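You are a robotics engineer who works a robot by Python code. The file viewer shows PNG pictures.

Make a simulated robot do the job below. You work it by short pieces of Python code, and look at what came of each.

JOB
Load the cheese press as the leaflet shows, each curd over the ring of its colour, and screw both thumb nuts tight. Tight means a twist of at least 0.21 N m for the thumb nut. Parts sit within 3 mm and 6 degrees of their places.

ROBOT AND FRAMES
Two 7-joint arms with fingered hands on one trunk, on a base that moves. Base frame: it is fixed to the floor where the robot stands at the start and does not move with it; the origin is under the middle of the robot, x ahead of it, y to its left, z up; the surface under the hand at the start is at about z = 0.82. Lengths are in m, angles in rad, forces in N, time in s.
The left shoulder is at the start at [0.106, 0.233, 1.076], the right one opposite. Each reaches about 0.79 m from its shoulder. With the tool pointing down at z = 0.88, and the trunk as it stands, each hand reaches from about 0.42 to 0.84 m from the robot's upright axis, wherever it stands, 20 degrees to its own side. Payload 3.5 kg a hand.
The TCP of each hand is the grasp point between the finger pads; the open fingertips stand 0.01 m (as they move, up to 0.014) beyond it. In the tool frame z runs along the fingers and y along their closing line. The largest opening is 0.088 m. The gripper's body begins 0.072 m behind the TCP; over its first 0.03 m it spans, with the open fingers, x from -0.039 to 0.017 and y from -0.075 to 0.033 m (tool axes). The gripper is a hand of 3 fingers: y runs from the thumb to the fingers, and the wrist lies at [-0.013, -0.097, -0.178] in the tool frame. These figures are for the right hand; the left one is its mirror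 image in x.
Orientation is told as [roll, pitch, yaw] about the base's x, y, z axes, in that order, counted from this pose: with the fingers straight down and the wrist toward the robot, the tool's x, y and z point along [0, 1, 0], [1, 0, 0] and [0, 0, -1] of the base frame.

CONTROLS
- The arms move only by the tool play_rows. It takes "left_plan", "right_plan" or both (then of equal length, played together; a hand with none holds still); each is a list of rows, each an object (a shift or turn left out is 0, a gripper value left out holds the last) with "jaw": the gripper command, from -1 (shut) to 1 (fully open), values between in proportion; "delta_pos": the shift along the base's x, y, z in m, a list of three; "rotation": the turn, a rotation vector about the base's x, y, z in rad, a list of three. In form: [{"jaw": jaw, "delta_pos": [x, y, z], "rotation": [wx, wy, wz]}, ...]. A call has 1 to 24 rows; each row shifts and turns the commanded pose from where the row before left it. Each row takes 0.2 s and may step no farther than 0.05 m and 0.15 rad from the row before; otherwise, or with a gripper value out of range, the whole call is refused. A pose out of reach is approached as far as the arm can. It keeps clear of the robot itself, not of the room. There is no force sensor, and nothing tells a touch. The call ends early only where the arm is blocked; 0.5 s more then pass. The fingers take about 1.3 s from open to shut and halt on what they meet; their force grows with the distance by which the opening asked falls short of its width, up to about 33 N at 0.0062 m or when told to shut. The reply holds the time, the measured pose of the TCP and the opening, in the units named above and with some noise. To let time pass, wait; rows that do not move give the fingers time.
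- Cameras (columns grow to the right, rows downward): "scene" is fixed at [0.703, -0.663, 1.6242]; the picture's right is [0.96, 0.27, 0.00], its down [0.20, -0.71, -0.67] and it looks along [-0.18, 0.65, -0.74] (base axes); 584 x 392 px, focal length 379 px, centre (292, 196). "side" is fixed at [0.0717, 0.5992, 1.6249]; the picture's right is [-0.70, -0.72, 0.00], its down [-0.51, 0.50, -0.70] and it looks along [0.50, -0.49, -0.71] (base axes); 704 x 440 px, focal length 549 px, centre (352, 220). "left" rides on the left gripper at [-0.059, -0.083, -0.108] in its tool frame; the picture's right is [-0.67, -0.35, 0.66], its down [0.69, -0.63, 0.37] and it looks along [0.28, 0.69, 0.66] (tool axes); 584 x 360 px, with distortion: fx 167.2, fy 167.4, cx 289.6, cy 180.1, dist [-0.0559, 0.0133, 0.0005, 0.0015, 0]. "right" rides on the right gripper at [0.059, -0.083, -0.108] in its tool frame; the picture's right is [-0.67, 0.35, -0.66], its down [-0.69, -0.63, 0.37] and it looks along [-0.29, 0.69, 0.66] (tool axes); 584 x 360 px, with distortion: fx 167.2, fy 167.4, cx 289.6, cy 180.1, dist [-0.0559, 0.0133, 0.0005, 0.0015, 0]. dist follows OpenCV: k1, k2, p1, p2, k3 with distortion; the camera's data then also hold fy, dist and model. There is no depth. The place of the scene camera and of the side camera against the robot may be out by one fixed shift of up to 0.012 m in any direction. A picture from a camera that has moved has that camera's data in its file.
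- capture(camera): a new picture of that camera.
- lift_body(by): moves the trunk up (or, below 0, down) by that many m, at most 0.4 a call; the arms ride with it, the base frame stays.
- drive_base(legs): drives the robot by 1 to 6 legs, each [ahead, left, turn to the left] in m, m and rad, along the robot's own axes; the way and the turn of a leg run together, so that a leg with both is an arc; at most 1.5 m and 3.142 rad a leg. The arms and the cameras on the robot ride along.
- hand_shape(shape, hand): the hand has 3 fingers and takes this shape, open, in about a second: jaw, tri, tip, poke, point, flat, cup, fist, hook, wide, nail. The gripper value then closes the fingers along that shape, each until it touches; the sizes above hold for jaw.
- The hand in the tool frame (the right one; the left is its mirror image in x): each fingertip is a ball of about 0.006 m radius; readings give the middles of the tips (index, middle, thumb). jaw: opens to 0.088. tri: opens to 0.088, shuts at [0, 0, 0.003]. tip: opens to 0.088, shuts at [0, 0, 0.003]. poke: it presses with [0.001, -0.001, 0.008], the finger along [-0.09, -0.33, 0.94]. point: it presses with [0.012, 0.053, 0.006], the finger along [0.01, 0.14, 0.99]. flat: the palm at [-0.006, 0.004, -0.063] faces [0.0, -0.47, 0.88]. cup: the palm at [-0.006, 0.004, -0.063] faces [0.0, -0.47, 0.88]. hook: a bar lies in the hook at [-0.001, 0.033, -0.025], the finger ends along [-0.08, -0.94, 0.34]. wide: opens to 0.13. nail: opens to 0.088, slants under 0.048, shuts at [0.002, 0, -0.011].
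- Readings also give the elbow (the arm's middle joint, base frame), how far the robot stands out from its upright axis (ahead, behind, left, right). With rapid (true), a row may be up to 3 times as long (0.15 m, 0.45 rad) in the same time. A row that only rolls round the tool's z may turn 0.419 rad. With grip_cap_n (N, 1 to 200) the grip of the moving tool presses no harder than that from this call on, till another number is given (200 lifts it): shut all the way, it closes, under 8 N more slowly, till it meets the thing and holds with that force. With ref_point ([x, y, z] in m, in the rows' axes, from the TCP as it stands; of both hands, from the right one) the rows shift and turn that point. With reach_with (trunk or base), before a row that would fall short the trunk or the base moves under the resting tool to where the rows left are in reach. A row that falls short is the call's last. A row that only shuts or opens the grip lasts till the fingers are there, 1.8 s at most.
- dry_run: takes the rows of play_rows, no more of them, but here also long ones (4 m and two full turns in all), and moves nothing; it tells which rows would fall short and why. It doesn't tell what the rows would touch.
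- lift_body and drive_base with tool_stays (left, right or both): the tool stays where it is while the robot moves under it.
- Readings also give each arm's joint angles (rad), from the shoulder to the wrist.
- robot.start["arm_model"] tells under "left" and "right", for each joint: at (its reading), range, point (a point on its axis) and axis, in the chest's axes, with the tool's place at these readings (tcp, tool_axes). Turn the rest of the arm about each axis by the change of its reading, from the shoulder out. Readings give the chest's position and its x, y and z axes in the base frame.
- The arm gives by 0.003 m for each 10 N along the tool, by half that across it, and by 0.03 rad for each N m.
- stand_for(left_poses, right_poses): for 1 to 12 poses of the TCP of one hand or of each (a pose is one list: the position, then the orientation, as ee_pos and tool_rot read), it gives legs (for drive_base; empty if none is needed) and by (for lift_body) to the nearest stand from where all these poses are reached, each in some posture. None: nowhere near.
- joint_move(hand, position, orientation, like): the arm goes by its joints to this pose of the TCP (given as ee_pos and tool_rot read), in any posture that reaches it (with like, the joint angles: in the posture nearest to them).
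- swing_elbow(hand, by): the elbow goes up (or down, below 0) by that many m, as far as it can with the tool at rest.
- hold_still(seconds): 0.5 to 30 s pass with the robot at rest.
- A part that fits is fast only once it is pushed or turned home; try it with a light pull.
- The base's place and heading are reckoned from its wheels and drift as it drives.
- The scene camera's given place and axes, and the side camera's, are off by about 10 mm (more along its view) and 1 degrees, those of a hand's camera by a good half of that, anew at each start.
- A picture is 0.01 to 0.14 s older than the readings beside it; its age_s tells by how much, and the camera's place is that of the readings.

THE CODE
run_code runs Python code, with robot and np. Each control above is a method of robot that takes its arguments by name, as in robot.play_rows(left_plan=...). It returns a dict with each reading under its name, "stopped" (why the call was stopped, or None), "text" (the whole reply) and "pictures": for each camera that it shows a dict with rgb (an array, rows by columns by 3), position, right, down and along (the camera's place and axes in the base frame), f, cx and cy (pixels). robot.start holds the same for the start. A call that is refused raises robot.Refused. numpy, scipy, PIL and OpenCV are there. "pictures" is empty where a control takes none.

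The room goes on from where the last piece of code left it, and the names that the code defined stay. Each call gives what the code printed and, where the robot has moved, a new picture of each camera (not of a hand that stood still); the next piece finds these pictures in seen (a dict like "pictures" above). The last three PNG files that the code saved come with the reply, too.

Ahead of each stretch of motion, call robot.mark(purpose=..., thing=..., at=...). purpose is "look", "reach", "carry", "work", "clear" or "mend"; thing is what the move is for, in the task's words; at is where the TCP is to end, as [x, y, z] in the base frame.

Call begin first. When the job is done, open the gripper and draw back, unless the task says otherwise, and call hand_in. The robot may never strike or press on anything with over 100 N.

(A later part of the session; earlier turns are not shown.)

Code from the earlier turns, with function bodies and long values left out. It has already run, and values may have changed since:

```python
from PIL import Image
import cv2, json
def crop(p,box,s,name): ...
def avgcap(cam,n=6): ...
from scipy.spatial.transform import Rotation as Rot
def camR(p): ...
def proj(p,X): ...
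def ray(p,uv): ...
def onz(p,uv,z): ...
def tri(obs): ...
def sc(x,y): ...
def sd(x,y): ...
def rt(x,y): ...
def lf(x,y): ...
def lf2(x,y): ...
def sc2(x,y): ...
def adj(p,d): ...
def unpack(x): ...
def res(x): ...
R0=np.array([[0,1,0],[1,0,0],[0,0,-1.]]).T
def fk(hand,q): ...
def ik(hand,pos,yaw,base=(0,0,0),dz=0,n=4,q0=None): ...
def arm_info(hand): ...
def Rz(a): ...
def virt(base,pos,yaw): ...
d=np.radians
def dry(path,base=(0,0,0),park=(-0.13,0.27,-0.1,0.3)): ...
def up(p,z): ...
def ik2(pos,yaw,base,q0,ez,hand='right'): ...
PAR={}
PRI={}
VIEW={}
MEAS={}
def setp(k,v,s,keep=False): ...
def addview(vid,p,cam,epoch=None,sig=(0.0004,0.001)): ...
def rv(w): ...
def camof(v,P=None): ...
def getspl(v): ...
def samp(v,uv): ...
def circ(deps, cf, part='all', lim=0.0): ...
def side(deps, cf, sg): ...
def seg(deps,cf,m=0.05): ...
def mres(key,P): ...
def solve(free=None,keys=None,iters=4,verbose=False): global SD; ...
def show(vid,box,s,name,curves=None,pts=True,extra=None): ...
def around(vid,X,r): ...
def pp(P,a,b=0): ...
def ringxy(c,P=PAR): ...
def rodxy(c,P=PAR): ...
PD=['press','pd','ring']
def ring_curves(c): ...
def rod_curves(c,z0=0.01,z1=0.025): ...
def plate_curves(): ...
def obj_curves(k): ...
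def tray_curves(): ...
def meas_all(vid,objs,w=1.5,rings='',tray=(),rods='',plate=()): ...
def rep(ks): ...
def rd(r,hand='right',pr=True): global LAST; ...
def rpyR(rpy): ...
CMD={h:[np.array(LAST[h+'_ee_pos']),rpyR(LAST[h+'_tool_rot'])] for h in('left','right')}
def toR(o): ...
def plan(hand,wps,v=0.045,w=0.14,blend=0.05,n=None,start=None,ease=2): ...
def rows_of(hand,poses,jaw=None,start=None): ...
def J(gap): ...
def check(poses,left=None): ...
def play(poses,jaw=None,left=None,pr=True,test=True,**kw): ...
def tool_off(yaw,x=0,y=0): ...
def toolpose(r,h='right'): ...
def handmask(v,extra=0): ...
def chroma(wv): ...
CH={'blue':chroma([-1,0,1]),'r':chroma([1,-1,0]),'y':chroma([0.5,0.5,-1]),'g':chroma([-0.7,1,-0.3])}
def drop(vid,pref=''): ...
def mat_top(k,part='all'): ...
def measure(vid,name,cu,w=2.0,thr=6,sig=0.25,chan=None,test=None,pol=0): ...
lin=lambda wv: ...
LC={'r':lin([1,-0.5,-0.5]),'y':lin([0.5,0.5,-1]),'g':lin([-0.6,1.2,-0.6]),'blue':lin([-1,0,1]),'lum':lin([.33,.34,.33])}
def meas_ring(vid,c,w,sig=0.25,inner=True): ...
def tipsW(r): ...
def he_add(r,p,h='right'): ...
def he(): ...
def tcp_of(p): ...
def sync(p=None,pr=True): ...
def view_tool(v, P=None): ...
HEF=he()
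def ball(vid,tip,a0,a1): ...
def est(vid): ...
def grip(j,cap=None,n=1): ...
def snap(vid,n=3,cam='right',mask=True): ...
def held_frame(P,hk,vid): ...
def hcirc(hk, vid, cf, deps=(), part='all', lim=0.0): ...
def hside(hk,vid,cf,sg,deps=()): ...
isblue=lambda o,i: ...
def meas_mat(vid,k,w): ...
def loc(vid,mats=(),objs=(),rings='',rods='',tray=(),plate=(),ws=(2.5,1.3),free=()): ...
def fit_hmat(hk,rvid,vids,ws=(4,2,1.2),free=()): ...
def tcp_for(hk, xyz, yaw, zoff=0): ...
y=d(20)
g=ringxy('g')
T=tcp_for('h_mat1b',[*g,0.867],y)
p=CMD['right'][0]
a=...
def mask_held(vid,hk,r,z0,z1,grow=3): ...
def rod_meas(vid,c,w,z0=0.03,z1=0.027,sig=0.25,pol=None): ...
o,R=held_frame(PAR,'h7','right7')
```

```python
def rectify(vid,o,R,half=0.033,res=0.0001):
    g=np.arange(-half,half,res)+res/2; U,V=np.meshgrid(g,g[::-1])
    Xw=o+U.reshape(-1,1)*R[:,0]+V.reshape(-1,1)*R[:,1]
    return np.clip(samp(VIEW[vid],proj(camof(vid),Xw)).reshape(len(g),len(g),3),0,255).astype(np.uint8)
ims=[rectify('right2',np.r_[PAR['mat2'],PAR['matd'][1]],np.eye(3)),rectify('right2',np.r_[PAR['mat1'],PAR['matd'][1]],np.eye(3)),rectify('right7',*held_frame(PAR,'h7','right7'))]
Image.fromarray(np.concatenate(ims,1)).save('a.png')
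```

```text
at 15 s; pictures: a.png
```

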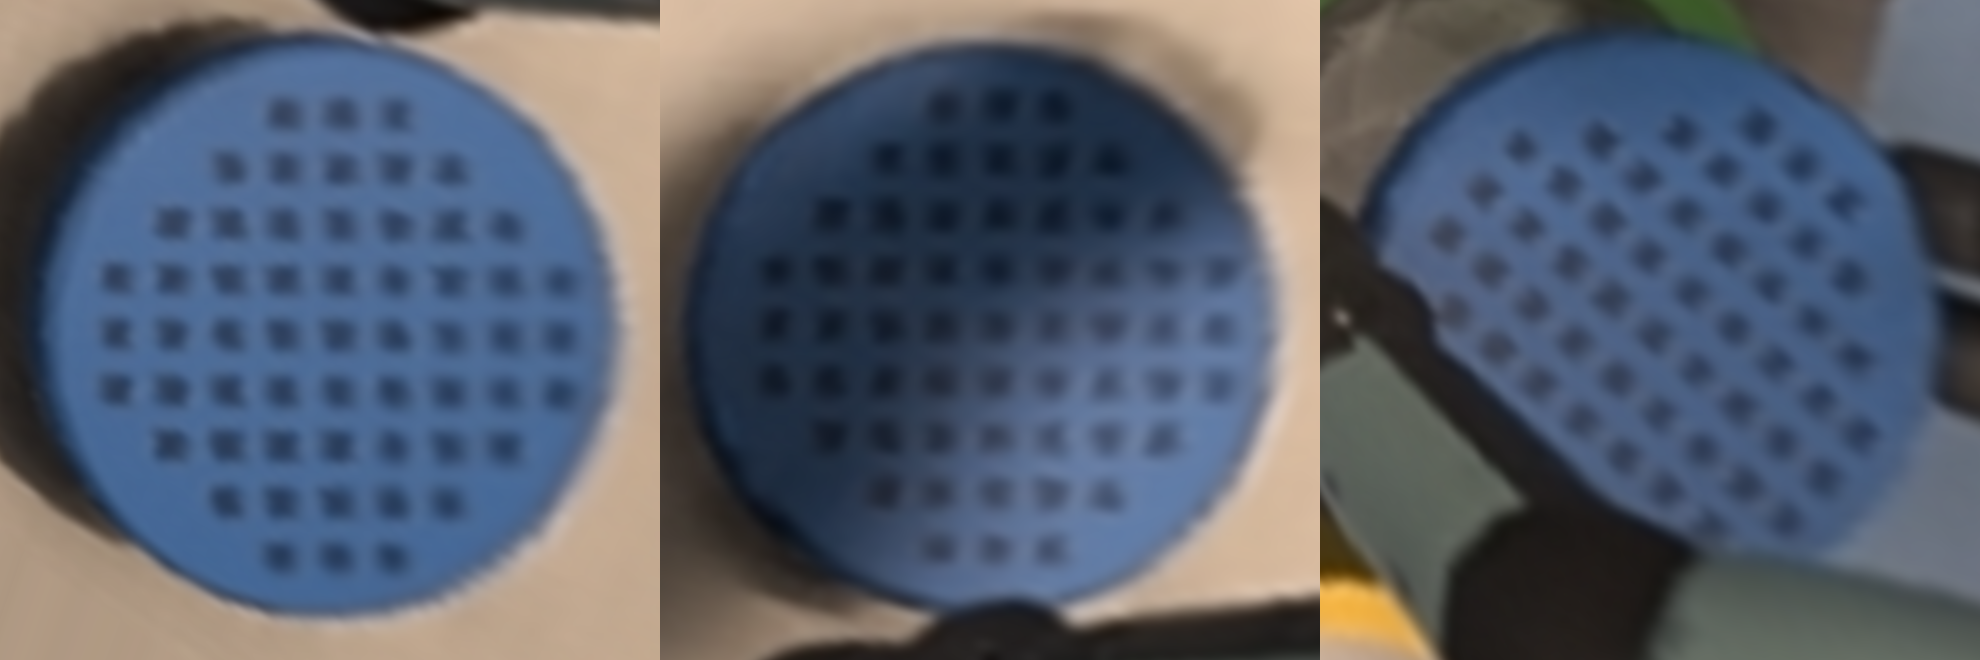

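```python
IJ=np.array([(i,j) for i in range(-4,5) for j in range(-4,5) if i*i+j*j<=17],float)
setp('dot',[0.00555,0.0003],[0.0002,0.0004])
def dots_cu(frame,ak,deps):
    def fn(P,t,cp):
        o,R=frame(P); ij=IJ[np.round(t).astype(int)]*P['dot'][0]; a=P[ak][0]
        return o+np.stack([ij[:,0]*np.cos(a)-ij[:,1]*np.sin(a),ij[:,0]*np.sin(a)+ij[:,1]*np.cos(a),P['dot'][1]+0*t],1)@R.T
    return dict(deps=list(deps)+[ak,'dot'],fn=fn,ts=lambda v:np.arange(len(IJ))*1.0)
from scipy.ndimage import gaussian_filter
def meas_dots(vid,name,cu,w=1.6,sig=0.15):
    v=VIEW[vid]; q=camof(v); t=cu['ts'](v); uv=proj(q,cu['fn'](PAR,t,None)); MEAS.pop((vid,name),None)
    if 'dog' not in v:
        L=np.log(v['img'][...,2]+5); Dg=gaussian_filter(L,0.8)-gaussian_filter(L,1.8)
        v['dog']={'img':np.repeat(Dg[...,None],3,2)}
    g=np.arange(-w,w+0.01,0.1); G=np.stack(np.meshgrid(g,g),-1).reshape(-1,2)
    val=samp(v['dog'],uv[:,None]+G[None])[...,0]; k=val.argmin(1); m=uv+G[k]
    ring=np.array([[3,0],[-3,0],[0,3],[0,-3],[2,2],[-2,2],[2,-2],[-2,-2]])
    ok=(np.abs(G[k]).max(1)<w-0.05)&(val.min(1)<-0.025)&(CH['blue'](samp(v,m[:,None]+ring[None])).min(1)>14)&(m[:,1]<v['img'].shape[0]-4)
    if ok.sum()<6: return 0
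    n=ok.sum()
    MEAS[(vid,name)]=dict(cu=cu,t=np.r_[t[ok],t[ok]],uv=np.r_[m[ok],m[ok]],n=np.r_[np.tile([1.,0],(n,1)),np.tile([0,1.],(n,1))],sig=sig*np.sqrt(n/12.),s0=sig)
    return n
def flat_frame(k): return lambda P:(np.r_[P[k],P['matd'][1]],np.eye(3))
setp('a_mat1',[-0.012],0.05); setp('a_mat2',[-0.012],0.05)
for it in range(2):
    for vid in ('right2','right3'):
        for k in ('mat1','mat2'):
            MEAS.pop((vid,k+'top'),None); meas_mat(vid,k,1.3)
            print(meas_dots(vid,k+'dots',dots_cu(flat_frame(k),'a_'+k,[k,'matd'])),end=' ')
    for k in [k for k in MEAS if k[0] in('right0','right1','scene0','side0','side1','left0') and k[1].startswith('mat')]: MEAS[k]['sig']=1.5
    STATIC=lambda:[k for k in MEAS if not k[1].startswith('h')]
    print(solve(None,STATIC(),3))
rep(['dot','matd','matt','mat1','mat2','a_mat1','a_mat2','cam_right','zt','press','pd','ring'])
setp('a_h7',[d(-42-0.7-1)],0.2)
def held_dots(hk,rvid): return dots_cu(lambda P:held_frame(P,hk,rvid),'a_'+hk,[hk,'v_'+rvid])
for it in range(3):
    print(meas_dots('right7','hd',held_dots('h7','right7'),2.0 if it==0 else 1.4),meas_dots('side7','hd',held_dots('h7','right7'),1.2,0.2))
    print(solve(['h7','a_h7'],[k for k in MEAS if k[1]=='hd']),PAR['h7'],PAR['a_h7'],SD['h7'])
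o,R=held_frame(PAR,'h7','right7'); print('mat',o,R[:,2],'ring',ringxy('g'),'off mm',(o[:2]-ringxy('g'))*1000)
show('right7',(255,175,335,255),13,'a.png'); show('side7',(250,335,300,385),20,'b.png');
```

```text
55 56 50 54 0.1359739727832172
55 56 50 54 0.13551564582372896
dot [0.0055 0.0009] +- [0.     0.0001]
matd [ 0.0288  0.8383 -0.0009] +- [0.0001 0.0007 0.0005]
matt [0.0026] +- [0.0002]
mat1 [0.4409 0.0109] +- [0.0009 0.0004]
mat2 [ 0.4442 -0.0764] +- [0.0009 0.0005]
a_mat1 [-0.0112] +- [0.0027]
a_mat2 [-0.0098] +- [0.0024]
cam_right [-0.0057 -0.0009  0.0011 -0.0021 -0.0037  0.0065] +- [0.0003 0.0003 0.0011 0.0013 0.001  0.0013]
zt [0.8267] +- [0.0007]
press [0.4781 0.3114 1.7021] +- [0.001  0.0005 0.0017]
pd [0.0853 0.1403 0.8334 0.972 ] +- [0.0001 0.0002 0.0007 0.005 ]
ring [0.0359 0.0297 0.8473] +- [0.0001 0.0001 0.0007]
47 28
0.0706157109428176 [-0.0075  0.002   0.003   0.0016 -0.0211] [-0.7036] [0.0002 0.0002 0.0002 0.0057 0.0064]
48 29
0.09290016558185243 [-0.0075  0.0021  0.0031  0.001  -0.0215] [-0.7032] [0.0002 0.0002 0.0002 0.0056 0.0064]
48 29
0.09728145576195857 [-0.0075  0.0021  0.0031  0.0009 -0.0218] [-0.7031] [0.0002 0.0002 0.0002 0.0056 0.0064]
mat [0.4712 0.3938 0.8674] [-0.0071  0.014   0.9999] ring (np.float64(0.4669461605233028), np.float64(0.39602899432289773)) off mm [ 4.2326 -2.259 ]
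at 15 s; pictures: a.png, b.png
```

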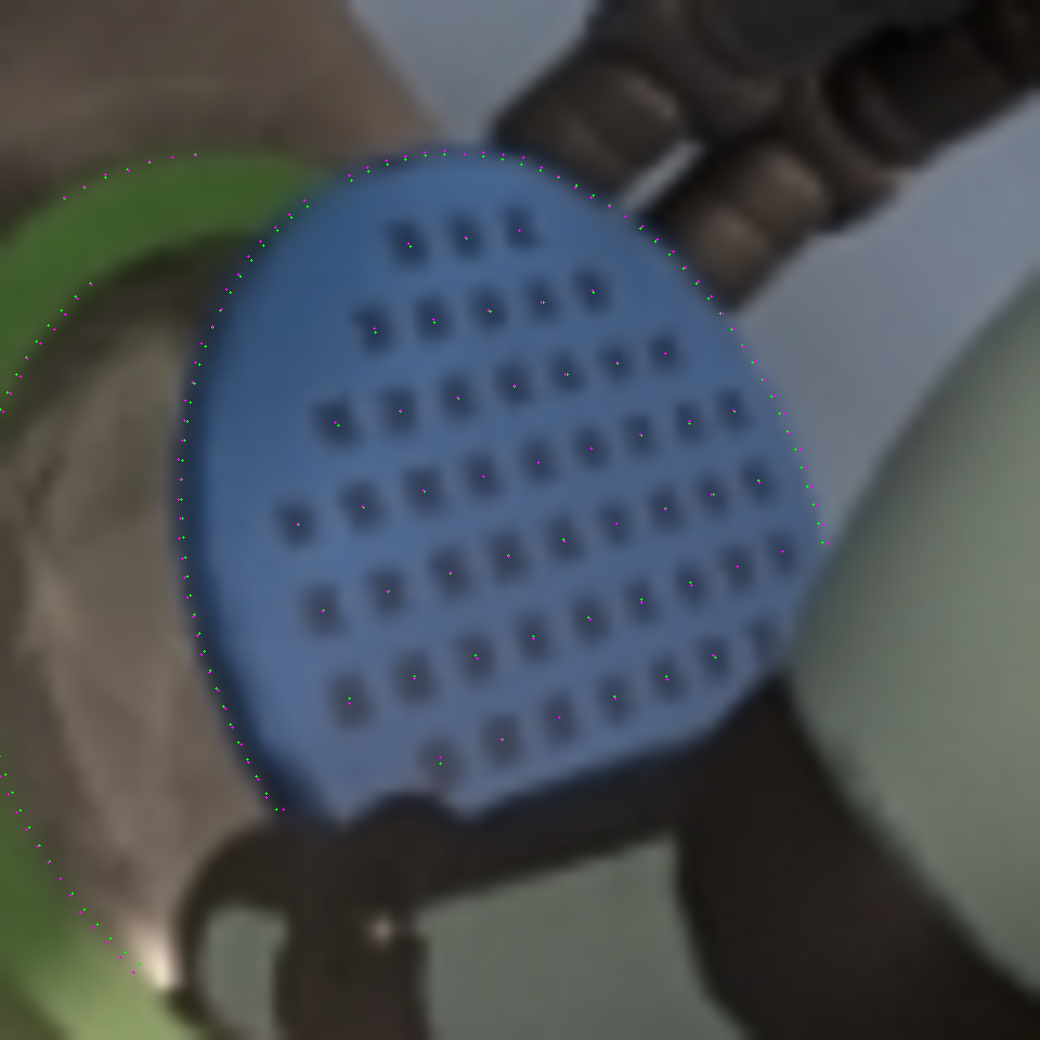

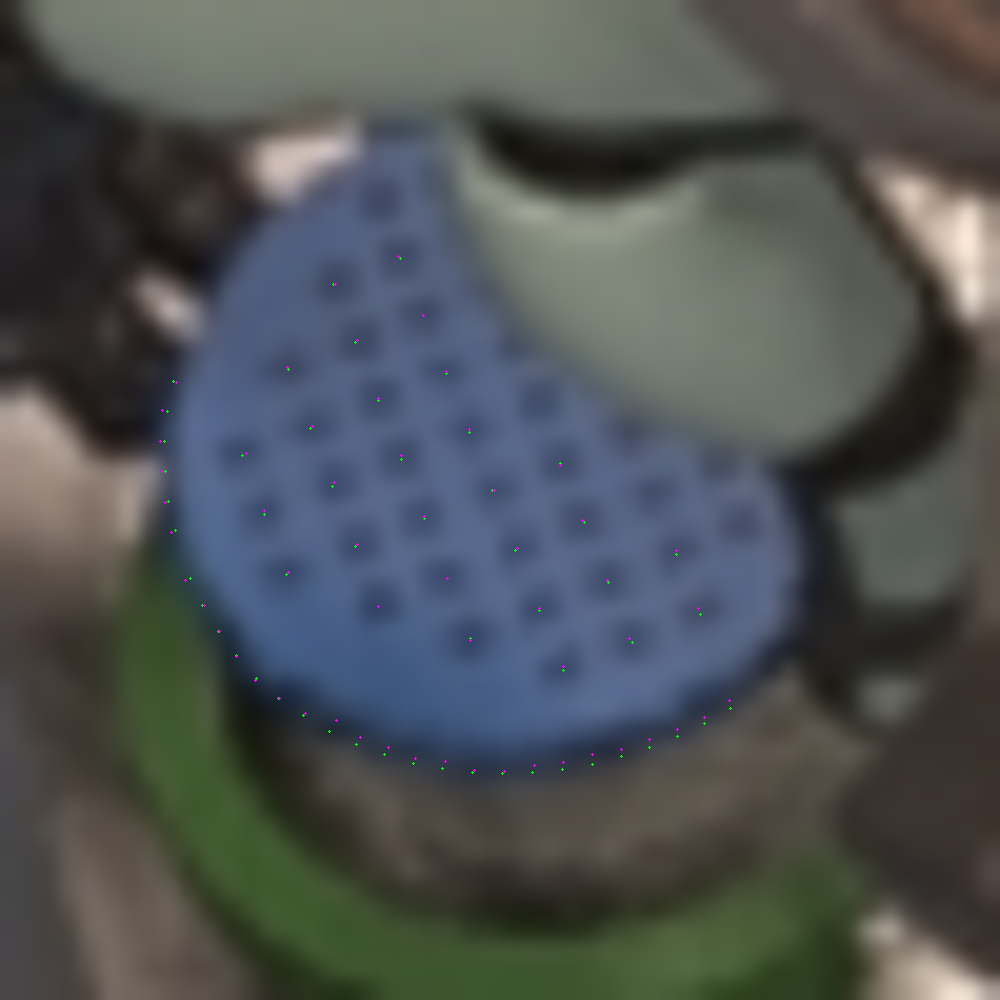

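```python
NV=[7]
def newsnap(side=True,n=2):
    NV[0]+=1; k=str(NV[0]); v=snap('right'+k,n)
    if side: s=snap('side'+k,n,'side'); s['rv']='right'+k
    return k
def init_from_cmd(vid,bias):
    # start the view's correction at the commanded pose + bias
    v=VIEW[vid]; t,R=view_tool(vid); Rt=rv(bias[3:])@v['cmd'][1]@R0; tt=v['cmd'][0]+bias[:3]
    e=Rot.from_matrix(Rt@R.T).as_rotvec(); PAR['v_'+vid][3:]=e; PAR['v_'+vid][:3]=tt+Rt@HEF[0]-v['position']
def bias_of(vid):
    t,R=est(vid); return np.r_[t-VIEW[vid]['cmd'][0],Rot.from_matrix(R@VIEW[vid]['cmd'][1].T).as_rotvec()]
BIAS=bias_of('right7')
def mat_check(prev,c,rings,rods=''):
    global BIAS
    k=newsnap(); rvid='right'+k; hk='h'+k
    init_from_cmd(rvid,BIAS)
    setp(hk,PAR[prev],[0.003,0.003,0.003,0.05,0.05]); setp('a_'+hk,PAR['a_'+prev],0.2)
    mask_held(rvid,hk,0.029,-0.004,0)
    for w in (3,1.3):
        for cc in rings: meas_ring(rvid,cc,w)
        for cc in rods: rod_meas(rvid,cc,w)
        solve(['v_'+rvid],iters=3)
    BIAS=bias_of(rvid)
    fit_hmat(hk,rvid,[rvid,'side'+k],ws=(3,1.5))
    for it in range(2):
        n1=meas_dots(rvid,'hd',held_dots(hk,rvid),2.0 if it==0 else 1.4); n2=meas_dots('side'+k,'hd',held_dots(hk,rvid),1.2,0.2)
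        e=solve([hk,'a_'+hk],[kk for kk in MEAS if kk[1]=='hd'],iters=3)
    o,R=held_frame(PAR,hk,rvid); off=o[:2]-ringxy(c)
    print(k,'dots',n1,n2,round(e,3),PAR[hk],'tcp',view_tool(rvid)[0],'bias',BIAS,'\n  mat',o,R[:,2],'off mm',off*1000)
    return k,off
y=d(20)
dxy=-(o[:2]-ringxy('g'))+tool_off(y,0.0006,-0.0002)
T=CMD['right'][0]+np.r_[dxy,0.8575-view_tool('right7')[0][2]]
r=play(plan('right',[(T,y)],v=0.008,ease=1),test=False)
k,off=mat_check('h7','g','gyr','B')
show('right'+k,(225,160,365,340),7,'a.png'); show('side'+k,(230,315,320,405),11,'b.png');
```

```text
t 15.6 stop None pos [0.4627 0.4033 0.8573] rot [ 0.004 -0.005  0.346] gap 0.0512 
   tips [[0.0045, 0.0296, 0.0026], [-0.0089, 0.0326, 0.0033], [0.0011, -0.0343, 0.0015]] q [2.004, 0.208, -1.576, 1.466, -2.512, 1.511, -1.904]
   err mm [0.9539 0.397  1.989 ] rot [ 0.0055 -0.0033 -0.0031]
h8 0.126 [-0.0069  0.0011  0.0022  0.0019 -0.0234] [0.0002 0.0003 0.0004 0.0085 0.0102]
8 dots 47 29 0.096 [-0.0071  0.0012  0.0024  0.0056 -0.0325] tcp [0.4629 0.4032 0.8579] bias [ 0.0011  0.0003  0.0026  0.0059 -0.0028 -0.0019] 
  mat [0.4664 0.397  0.8555] [-0.0086  0.0266  0.9996] off mm [-0.4996  0.995 ]
at 16 s; pictures: scene, right, side, a.png, b.png
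```

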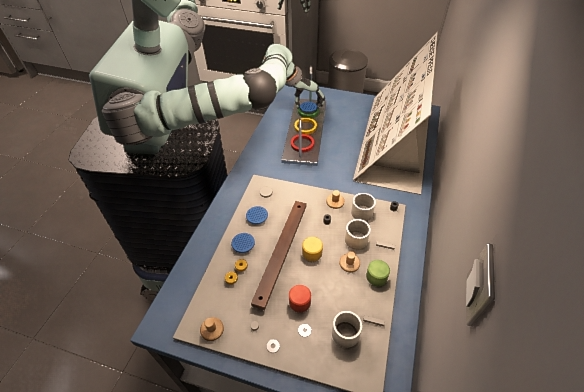

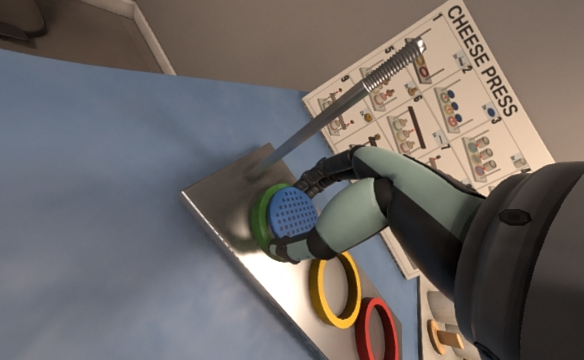

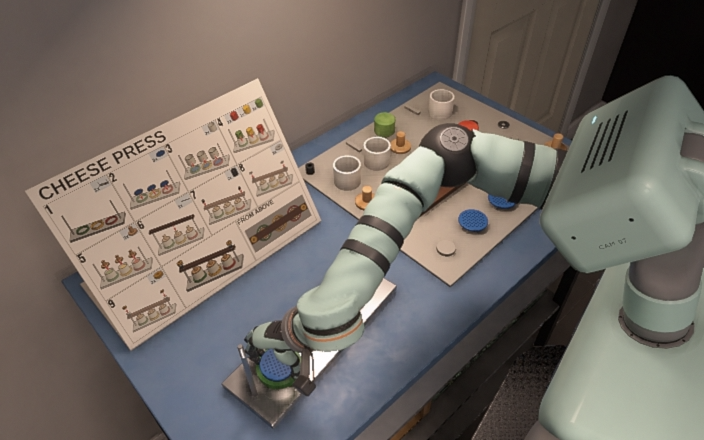

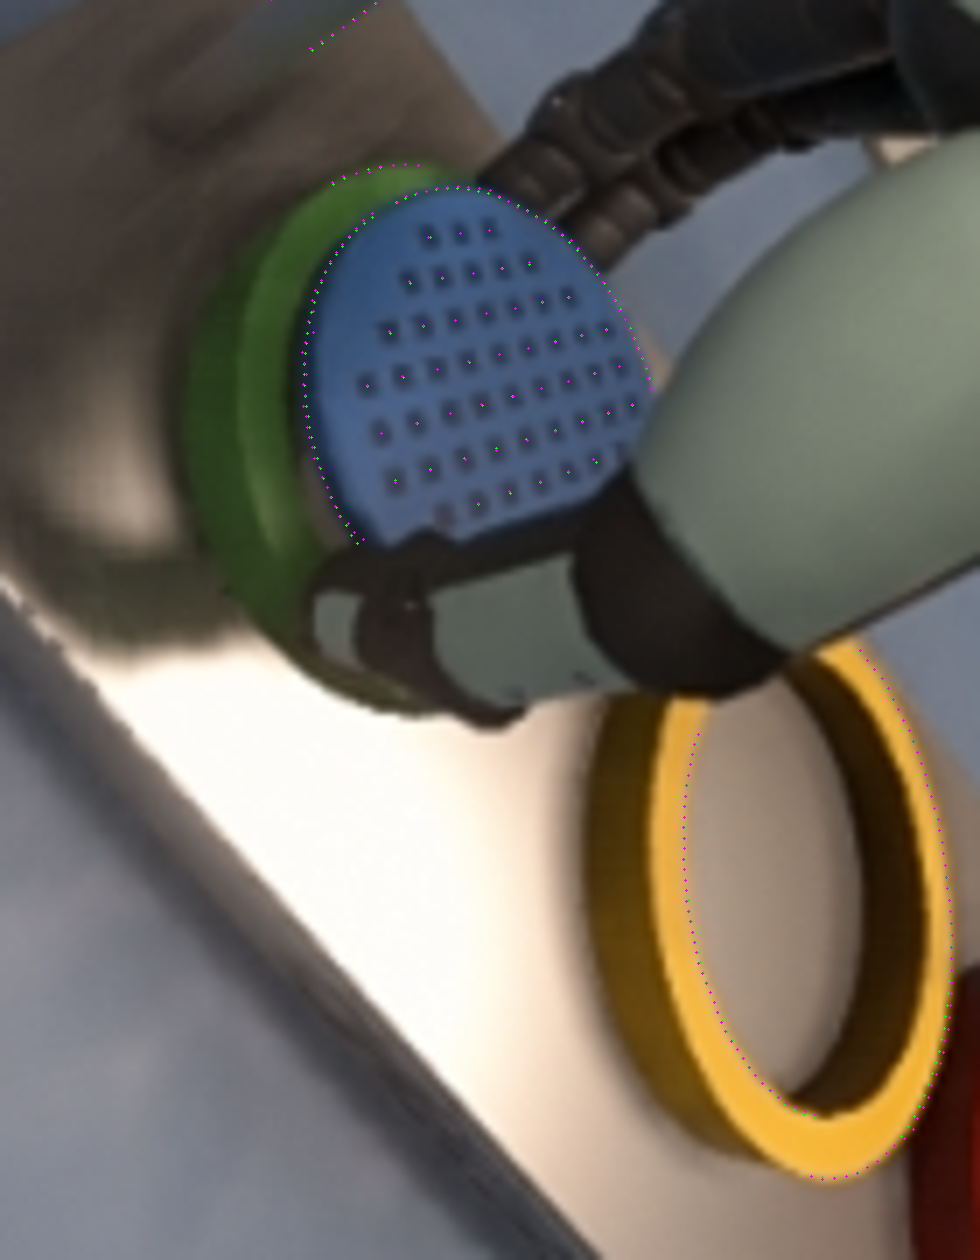

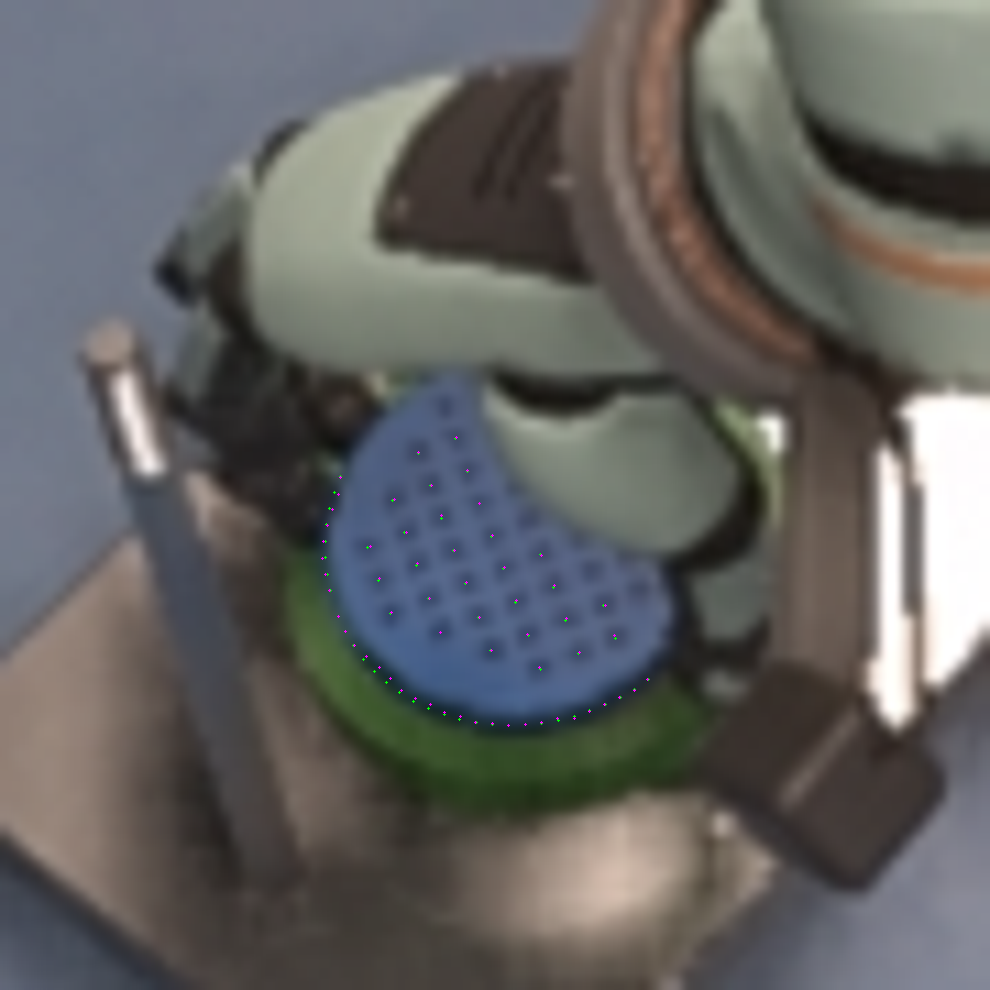

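```python
def meas_ring2(vid,c,w,sig=0.3):
    meas_ring(vid,c,w,sig)
    measure(vid,'Ron'+c,circ(PD,lambda P:(*ringxy(c,P),P['ring'][2],P['ring'][0]),'near',0.2),w,chan=LC[c],pol=1,thr=6,sig=sig)
    measure(vid,'Rif'+c,circ(PD,lambda P:(*ringxy(c,P),P['ring'][2],P['ring'][1]),'far',0.2),w,chan=LC[c],pol=-1,thr=8,sig=sig)
for kk in ('7','8'):
    for vid in('right'+kk,'side'+kk):
        drop(vid,'h'); print(meas_dots(vid,'hd',held_dots('h7','right'+kk),1.4 if vid[0]=='r' else 1.2,0.15))
    for c in 'gyr': meas_ring2('right'+kk,c,1.3)
PRI['h7']=(PAR['h7'].copy(),np.array([.01,.01,.01,.1,.1]))
ks=[k for k in MEAS if not k[1].startswith('h') or k[0] in('right7','right8','side7','side8')]
print(solve(None,ks,4))
rep(['h7','cam_right','cam_side','press','pd','ring','dot','v_right7','v_right8'])
for kk in '78':
    o,R=held_frame(PAR,'h7','right'+kk); print(o,R[:,2],(o[:2]-ringxy('g'))*1000,bias_of('right'+kk))
for k in MEAS:
    if k[0] in('right8','side8'): print(k,len(MEAS[k]['t']),mres(k,PAR).mean().round(2),mres(k,PAR).std().round(2))
```

```text
48
28
47
28
0.13827805860711376
h7 [-0.0072  0.0016  0.0025  0.0079 -0.0269] +- [0.0004 0.0008 0.0007 0.0046 0.0046]
cam_right [-0.0057 -0.001   0.0012 -0.0026 -0.0037  0.0067] +- [0.0003 0.0003 0.0011 0.0011 0.0009 0.0011]
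cam_side [-0.0054  0.0023 -0.0014 -0.0177 -0.0066  0.0174] +- [0.0014 0.0009 0.0017 0.0007 0.0011 0.0011]
press [0.4782 0.3111 1.7013] +- [0.001  0.0004 0.0015]
pd [0.0853 0.1402 0.8334 0.972 ] +- [0.0001 0.0002 0.0007 0.005 ]
ring [0.0361 0.0294 0.8471] +- [0.0001 0.0001 0.0007]
dot [0.0055 0.0009] +- [0.     0.0001]
v_right7 [ 0.0006 -0.0001  0.0009  0.0004 -0.      0.0024] +- [0.0005 0.0005 0.0004 0.001  0.0013 0.0009]
v_right8 [-0.0003  0.0007  0.0005  0.0003  0.0002  0.0012] +- [0.0005 0.0005 0.0004 0.0009 0.0013 0.001 ]
[0.4708 0.3936 0.8681] [-0.0027  0.0204  0.9998] [ 3.6731 -2.102 ] [ 0.0005 -0.0004  0.0024  0.0076 -0.001  -0.0002]
[0.4667 0.3966 0.8555] [-0.0052  0.0218  0.9997] [-0.4308  0.9321] [ 0.001  -0.0001  0.0028  0.0062 -0.0035 -0.0009]
('right8', 'rodB1') 40 0.04 0.18
('right8', 'rodB-1') 40 -0.04 0.13
('right8', 'hd') 94 0.01 0.16
('side8', 'hd') 56 -0.03 0.09
('right8', 'Rog') 8 -0.17 0.16
('right8', 'Rong') 10 0.16 0.31
('right8', 'Roy') 54 0.39 0.28
('right8', 'Riy') 42 0.05 0.11
('right8', 'Rony') 38 -0.01 0.11
('right8', 'Rify') 50 -0.27 0.17
('right8', 'Ror') 40 0.32 0.11
('right8', 'Rir') 38 -0.1 0.09
('right8', 'Ronr') 38 0.13 0.12
('right8', 'Rifr') 37 -0.3 0.11
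at 16 s; pictures: none, as the robot has not moved
```

```python
T=CMD['right'][0]+[0.00045,-0.0009,-0.001]
r=play([(T,Rz(y)),(T,Rz(y))],test=False)
r=rd(robot.play_rows(right_plan=[{'jaw':J(0.07)}]))
k=newsnap()
show('right'+k,(225,160,365,340),7,'a.png'); show('side'+k,(230,315,320,405),11,'b.png');
```

```text
t 16.1 stop None pos [0.4628 0.4034 0.8573] rot [ 0.004 -0.002  0.346] gap 0.0512 
   tips [[0.0045, 0.0296, 0.0026], [-0.0089, 0.0326, 0.0033], [0.0011, -0.0343, 0.0015]] q [2.004, 0.208, -1.576, 1.463, -2.508, 1.51, -1.908]
   err mm [0.6039 1.397  2.989 ] rot [ 0.0044 -0.0005 -0.0031]
t 17.8 stop None pos [0.4625 0.4032 0.8564] rot [0.006 0.004 0.346] gap 0.069 
   tips [[0.0048, 0.0404, 0.0025], [-0.0097, 0.0421, 0.0029], [0.0001, -0.0428, 0.0018]] q [2.0, 0.206, -1.576, 1.461, -2.505, 1.508, -1.911]
at 18 s; pictures: scene, right, side, a.png, b.png
```

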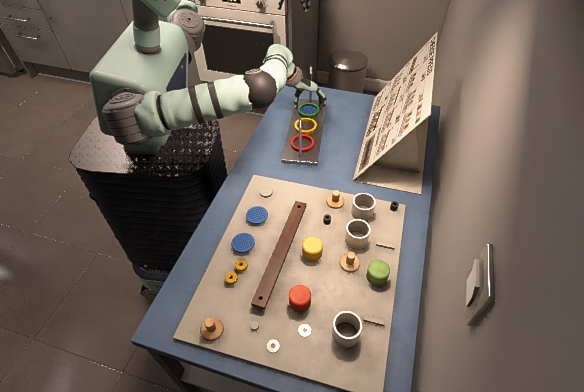

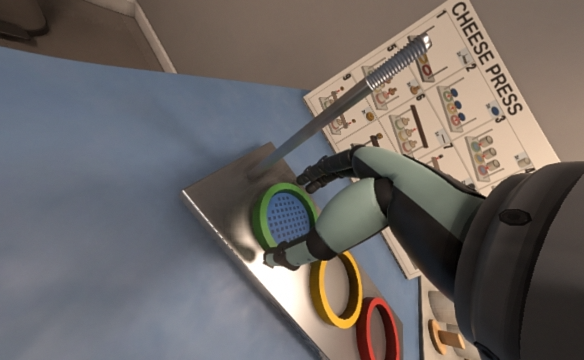

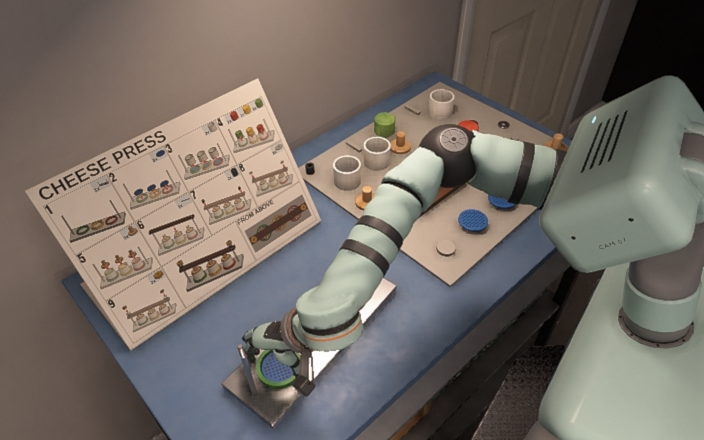

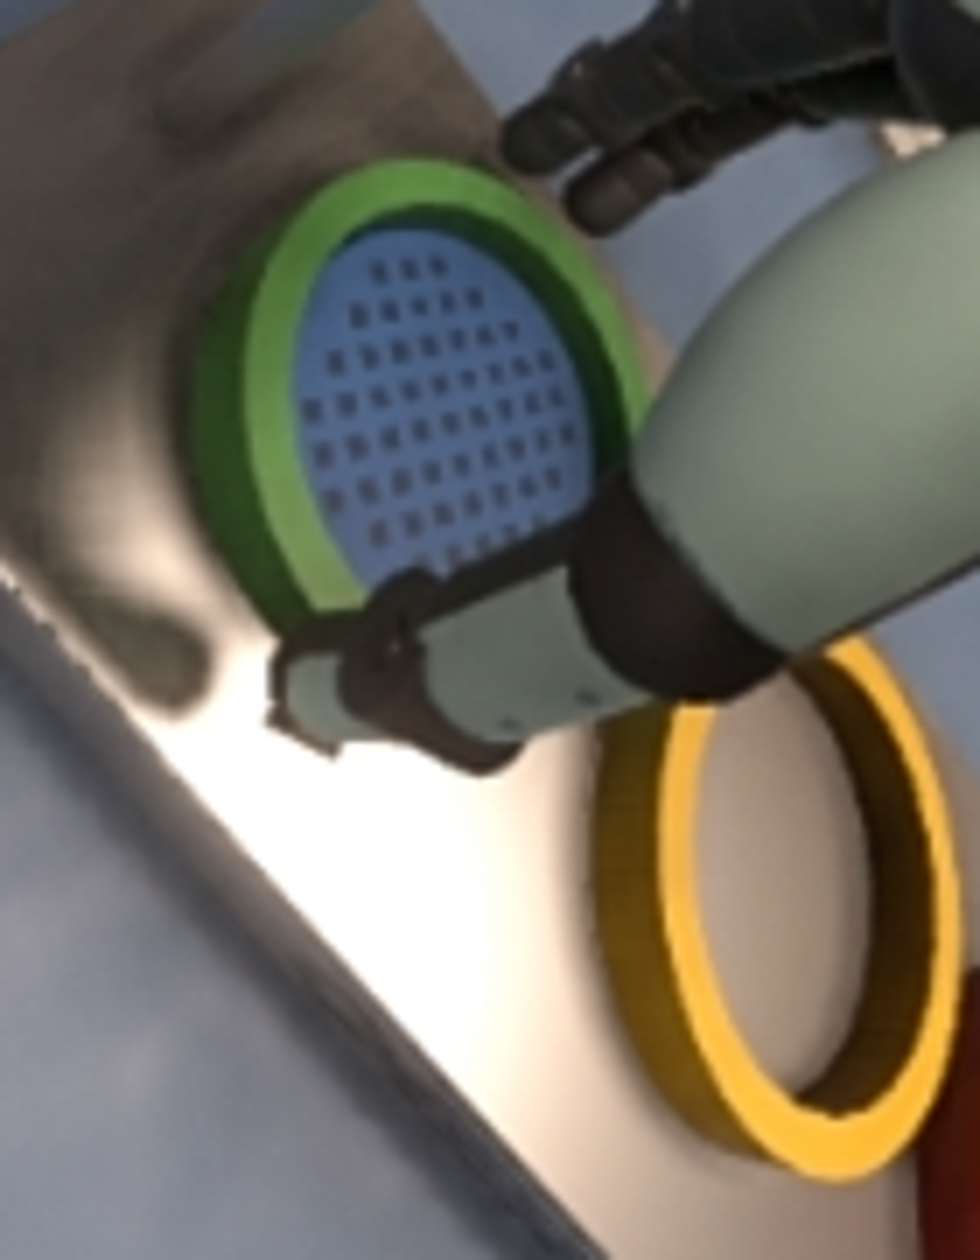

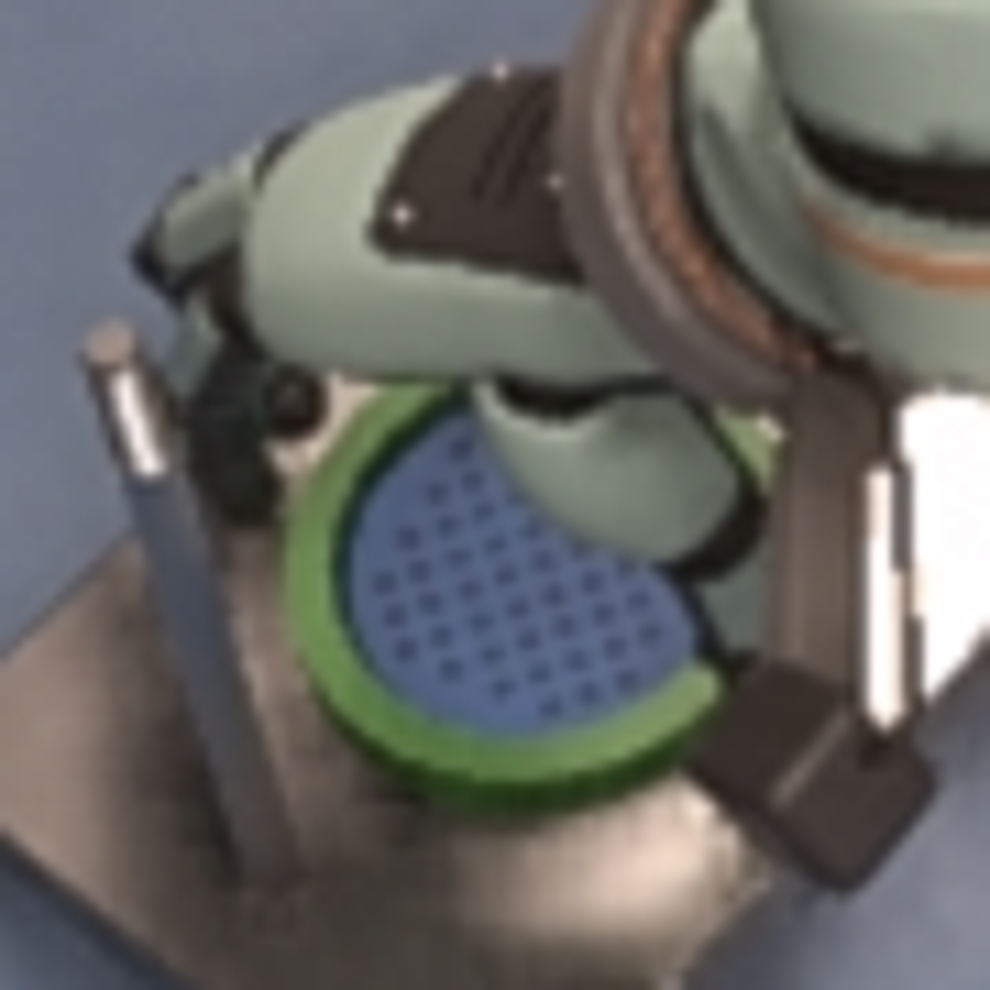

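```python
def placed_mat(k,c,rings,rods,prev):
    global BIAS
    rvid='right'+k; init_from_cmd(rvid,BIAS)
    for w in (3,1.3):
        for cc in rings: meas_ring2(rvid,cc,w)
        for cc in rods: rod_meas(rvid,cc,w)
        solve(['v_'+rvid],iters=3)
    BIAS=bias_of(rvid); T,R=view_tool(rvid); hk='h'+k; best=None
    for dz in (0.003,0.0045):
      for da in np.arange(-0.12,0.121,0.04):
        setp(hk,np.r_[R.T@(np.r_[ringxy(c),PAR['pd'][2]+dz]-T),0,0],[.003,.003,.003,.1,.1]); setp('a_'+hk,PAR['a_'+prev]+da,0.2)
        n=meas_dots(rvid,'hd',held_dots(hk,rvid),1.5)
        if best is None or n>best[0]: best=(n,dz,da)
    n,dz,da=best
    setp(hk,np.r_[R.T@(np.r_[ringxy(c),PAR['pd'][2]+dz]-T),0,0],[.003,.003,.003,.1,.1]); setp('a_'+hk,PAR['a_'+prev]+da,0.2)
    for it in range(3):
        n1=meas_dots(rvid,'hd',held_dots(hk,rvid),1.5); n2=meas_dots('side'+k,'hd',held_dots(hk,rvid),1.2,0.2) if it else 0
        e=solve([hk,'a_'+hk],[kk for kk in MEAS if kk[1]=='hd'],iters=3)
    o,R=held_frame(PAR,hk,rvid); print('dots',n1,n2,round(e,3),'mat top',o,'normal',R[:,2],'off mm',(o[:2]-ringxy(c))*1000,'plate',PAR['pd'][2],'bias',BIAS)
placed_mat(k,'g','gyr','B','h7')
p=CMD['right'][0]
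for yy in (-65,-55,20,25,30,35,40):
    y2=d(yy); t2=PAR['mat2']-tool_off(y2,-0.0005,0)
    a=plan('right',[([p[0],p[1],1.01],y),([0.49,0.12,1.01],(y+y2)/2 if yy>0 else d(-15)),([*t2,0.93],y2),([*t2,0.84],y2)],blend=[0.05,0.06,0.04],ease=3)
    print(yy,len(a),check(a)[:230])
```

```text
dots 47 29 0.084 mat top [0.4686 0.3949 0.8385] normal [-0.0059 -0.0003  1.    ] off mm [ 1.4555 -0.7355] plate 0.8333740069743588 bias [ 0.0005  0.0008  0.0021  0.0031  0.0049 -0.0012]
-65 20 every row is in reach
-55 19 every row is in reach
20 19 every row is in reach
25 19 every row is in reach
30 19 every row is in reach
35 19 every row is in reach
40 19 every row is in reach
at 18 s; pictures: scene, side
```

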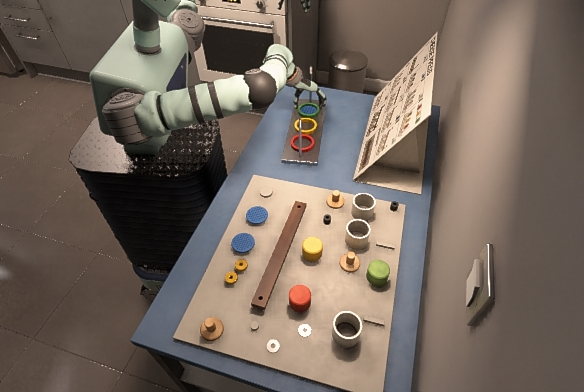

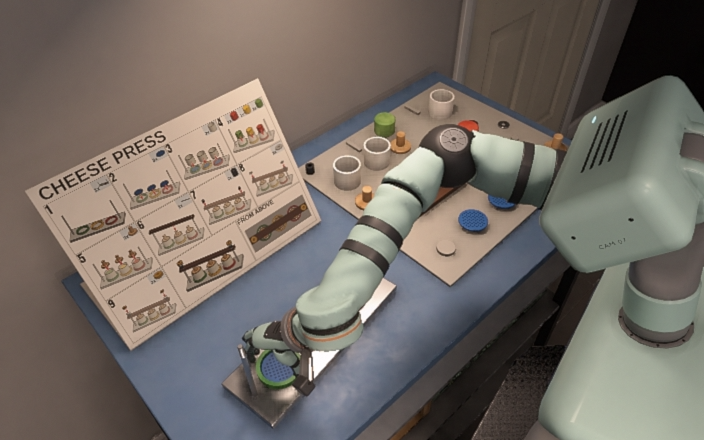

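```python
def go_pick(name,xy,z,yaw,gap,via,xoff=-0.0005,yoff=0,bias=None,thing=None,zg=None,blend=None):
    b=np.zeros(3) if bias is None else np.array(bias)
    t=np.r_[np.array(xy)-tool_off(yaw,xoff,yoff),z]
    robot.mark(purpose='reach',thing=name,at=[float(t[0]),float(t[1]),float(zg or z)])
    a=plan('right',via+[(t-b,yaw)],blend=blend or 0.05,ease=3)
    jaw=[None]*3+[J(gap)]*(len(a)-3)
    return play(a,jaw)
y2=d(30); t2=PAR['mat2']
r=go_pick('second drain mat',t2,0.856,y2,0.070,[([p[0],p[1],1.01],y),([0.49,0.12,1.01],d(25)),([*t2,0.93],y2)],zg=0.84,blend=[0.05,0.06,0.04])
k=newsnap(False); vid='right'+k
BIAS=np.zeros(6); init_from_cmd(vid,BIAS)
setp('a_mat3',[-0.011],0.05)
def loc_mats(vid,mats,rings='',rods='',objs=(),tray=(),plate=(),ws=(4,2,1.3)):
    global BIAS
    for w in ws:
        for m in mats:
            meas_mat(vid,m,w)
            if w<1.5: meas_dots(vid,m+'dots',dots_cu(flat_frame(m),'a_'+m,[m,'matd']))
        for c in rings: meas_ring2(vid,c,w)
        if w<3:
            for c in rods: rod_meas(vid,c,w)
            meas_all(vid,objs,w,tray=tray,plate=plate)
        e=solve(['v_'+vid]+(['a_'+m for m in mats]),iters=3)
    BIAS=bias_of(vid); print(vid,round(e,3),view_tool(vid)[0],'bias',BIAS)
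loc_mats(vid,['mat2','mat3'],'r','A',tray=['t_left'])
print(solve(None,STATIC(),3)); BIAS=bias_of(vid); print(view_tool(vid)[0],BIAS); rep(['mat2','mat3','matd','cam_right','zt','press','pd','ring'])
show(vid,(200,0,480,360),3.3,'a.png');
```

```text
t 22.9 stop None pos [ 0.4428 -0.0748  0.8562] rot [0.002 0.005 0.516] gap 0.0689 
   tips [[0.0048, 0.0404, 0.0025], [-0.0097, 0.0421, 0.0029], [0.0001, -0.0428, 0.0018]] q [0.754, 2.021, -0.819, 2.515, -2.309, 0.665, -2.349]
   err mm [-1.1768  1.1438  0.2   ] rot [-0.0007  0.0053 -0.0076]
right10 0.1 [ 0.4434 -0.0762  0.8566] bias [-0.0006 -0.0002  0.0006 -0.0001  0.0037 -0.006 ]
0.13822715830181664
[ 0.4431 -0.0762  0.8568] [-0.0009 -0.0002  0.0008 -0.0003  0.0039 -0.0075]
mat2 [ 0.4442 -0.0764] +- [0.0009 0.0004]
mat3 [ 0.4394 -0.1686] +- [0.0009 0.0005]
matd [ 0.0287  0.8383 -0.0009] +- [0.0001 0.0007 0.0005]
cam_right [-0.0057 -0.0009  0.0011 -0.0021 -0.0038  0.0061] +- [0.0003 0.0003 0.0011 0.001  0.0008 0.001 ]
zt [0.8267] +- [0.0007]
press [0.4778 0.3111 1.7025] +- [0.0009 0.0004 0.0013]
pd [0.0853 0.1403 0.8334 0.972 ] +- [0.0001 0.0002 0.0007 0.005 ]
ring [0.0361 0.0294 0.847 ] +- [0.0001 0.     0.0007]
at 23 s; pictures: scene, right, side, a.png
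```

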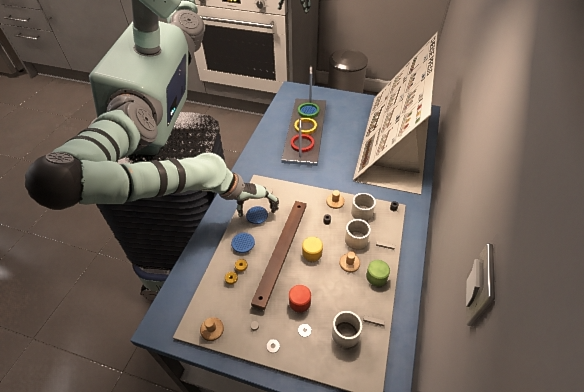

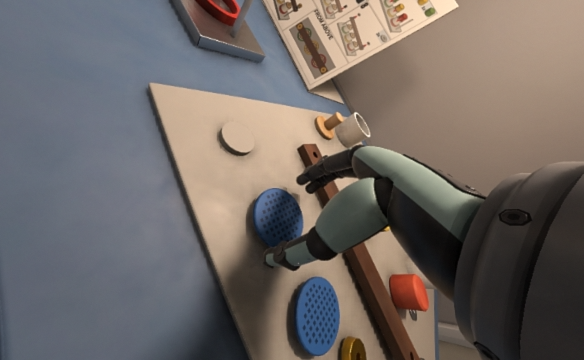

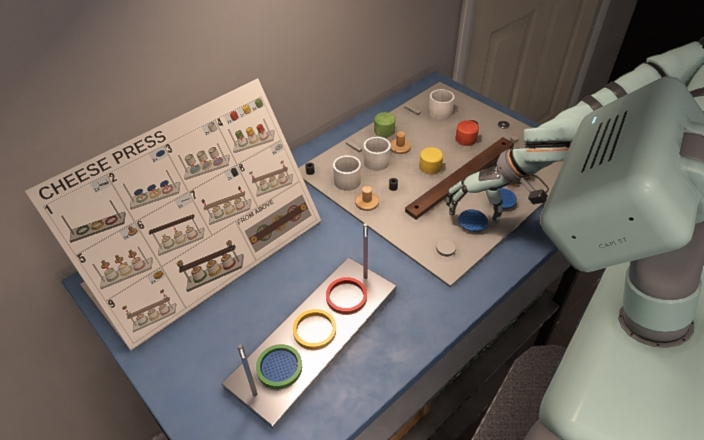

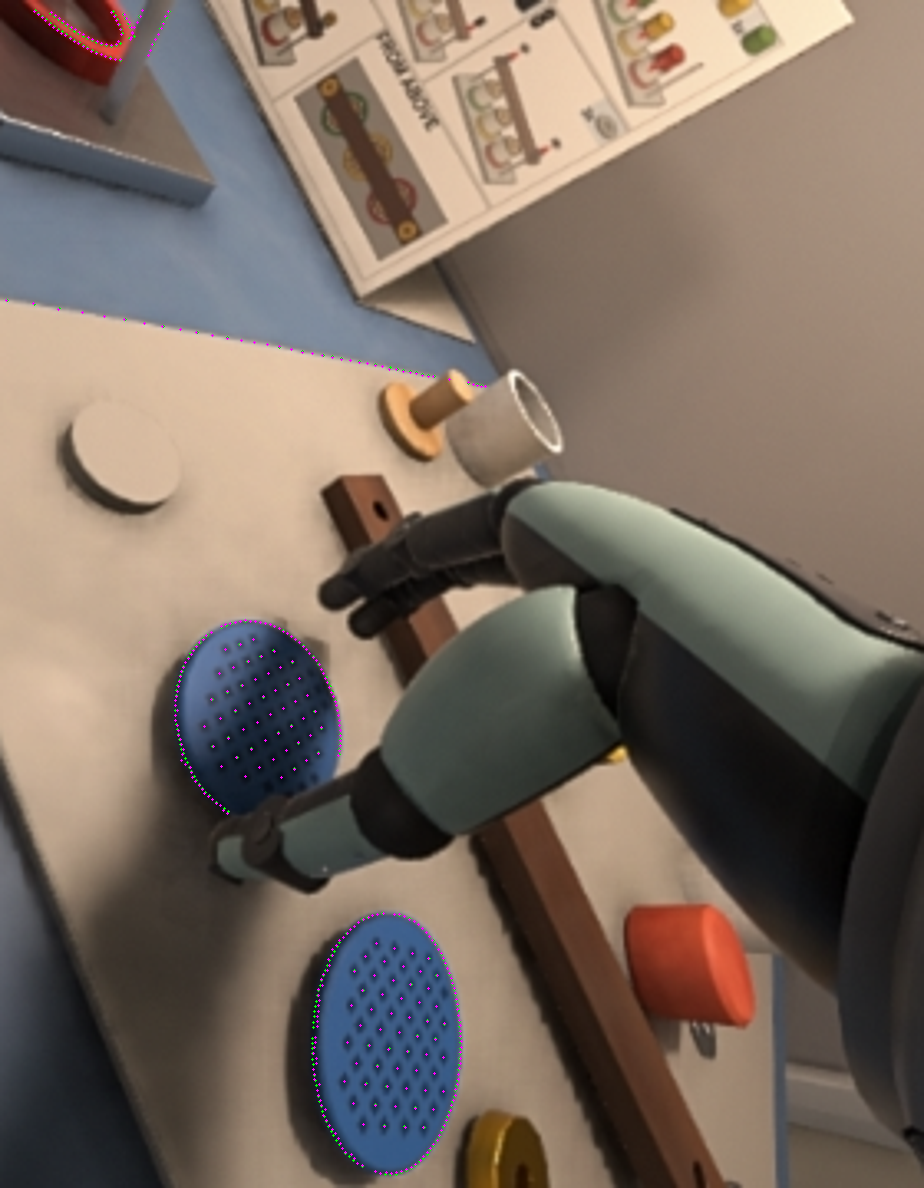

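```python
T=np.r_[PAR['mat2']-tool_off(y2,0.0,0),PAR['matd'][1]+0.0023]-BIAS[:3]
r=play(plan('right',[(T,y2)],v=0.01,ease=1))
r=grip(-1,4)
def mat_inhand(m,mats,**kw):
    k=newsnap(); vid='right'+k; init_from_cmd(vid,BIAS); loc_mats(vid,mats,ws=(2.5,1.3),**kw)
    T,R=view_tool(vid); hk='h'+k
    setp(hk,np.r_[R.T@(np.r_[PAR[m],PAR['matd'][1]]-T),0,0],[.003,.003,.003,.1,.1]); print('before',PAR[hk])
    setp('a_'+hk,PAR['a_'+m]-Rot.from_matrix(R@R0.T).as_rotvec()[2],0.2)
    fit_hmat(hk,vid,[vid,'side'+k],ws=(3,1.5))
    for it in range(2):
        n1=meas_dots(vid,'hd',held_dots(hk,vid),2.0 if it==0 else 1.4); n2=0
        e=solve([hk,'a_'+hk],[kk for kk in MEAS if kk[1]=='hd' or kk[0]=='side'+k],iters=3)
    print(n1,e,PAR[hk]); show(vid,(240,150,370,290),7,'a.png'); return hk
hk=mat_inhand('mat2',['mat3'],tray=['t_left'],objs=['f1','red'])
```

```text
t 23.7 stop None pos [ 0.4458 -0.0759  0.8413] rot [0.002 0.005 0.516] gap 0.0689 
   tips [[0.0048, 0.0404, 0.0025], [-0.0097, 0.0421, 0.0029], [0.0001, -0.0428, 0.0018]] q [0.728, 1.967, -0.834, 2.498, -2.396, 0.682, -2.321]
   err mm [0.6935 0.2929 1.4841] rot [-0.0007  0.0053 -0.0076]
t 25.0 stop None pos [ 0.4457 -0.076   0.8416] rot [0.002 0.005 0.516] gap 0.0522 
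   tips [[0.0042, 0.031, 0.0023], [-0.01, 0.0321, 0.0029], [-0.0003, -0.0342, 0.0025]] q [0.728, 1.969, -0.834, 2.498, -2.396, 0.684, -2.321]
right11 0.09 [ 0.4455 -0.0758  0.841 ] bias [ 0.0004  0.0004  0.0012 -0.0011  0.0052 -0.0064]
before [ 0.0001 -0.0015  0.0027  0.      0.    ]
h11 0.234 [ 0.0006  0.0008  0.002  -0.0175  0.0364] [0.0002 0.0002 0.0003 0.0071 0.0061]
50 0.10106156036113134 [ 0.0007  0.0011  0.0023 -0.0029  0.0112]
at 25 s; pictures: scene, right, side, a.png
```

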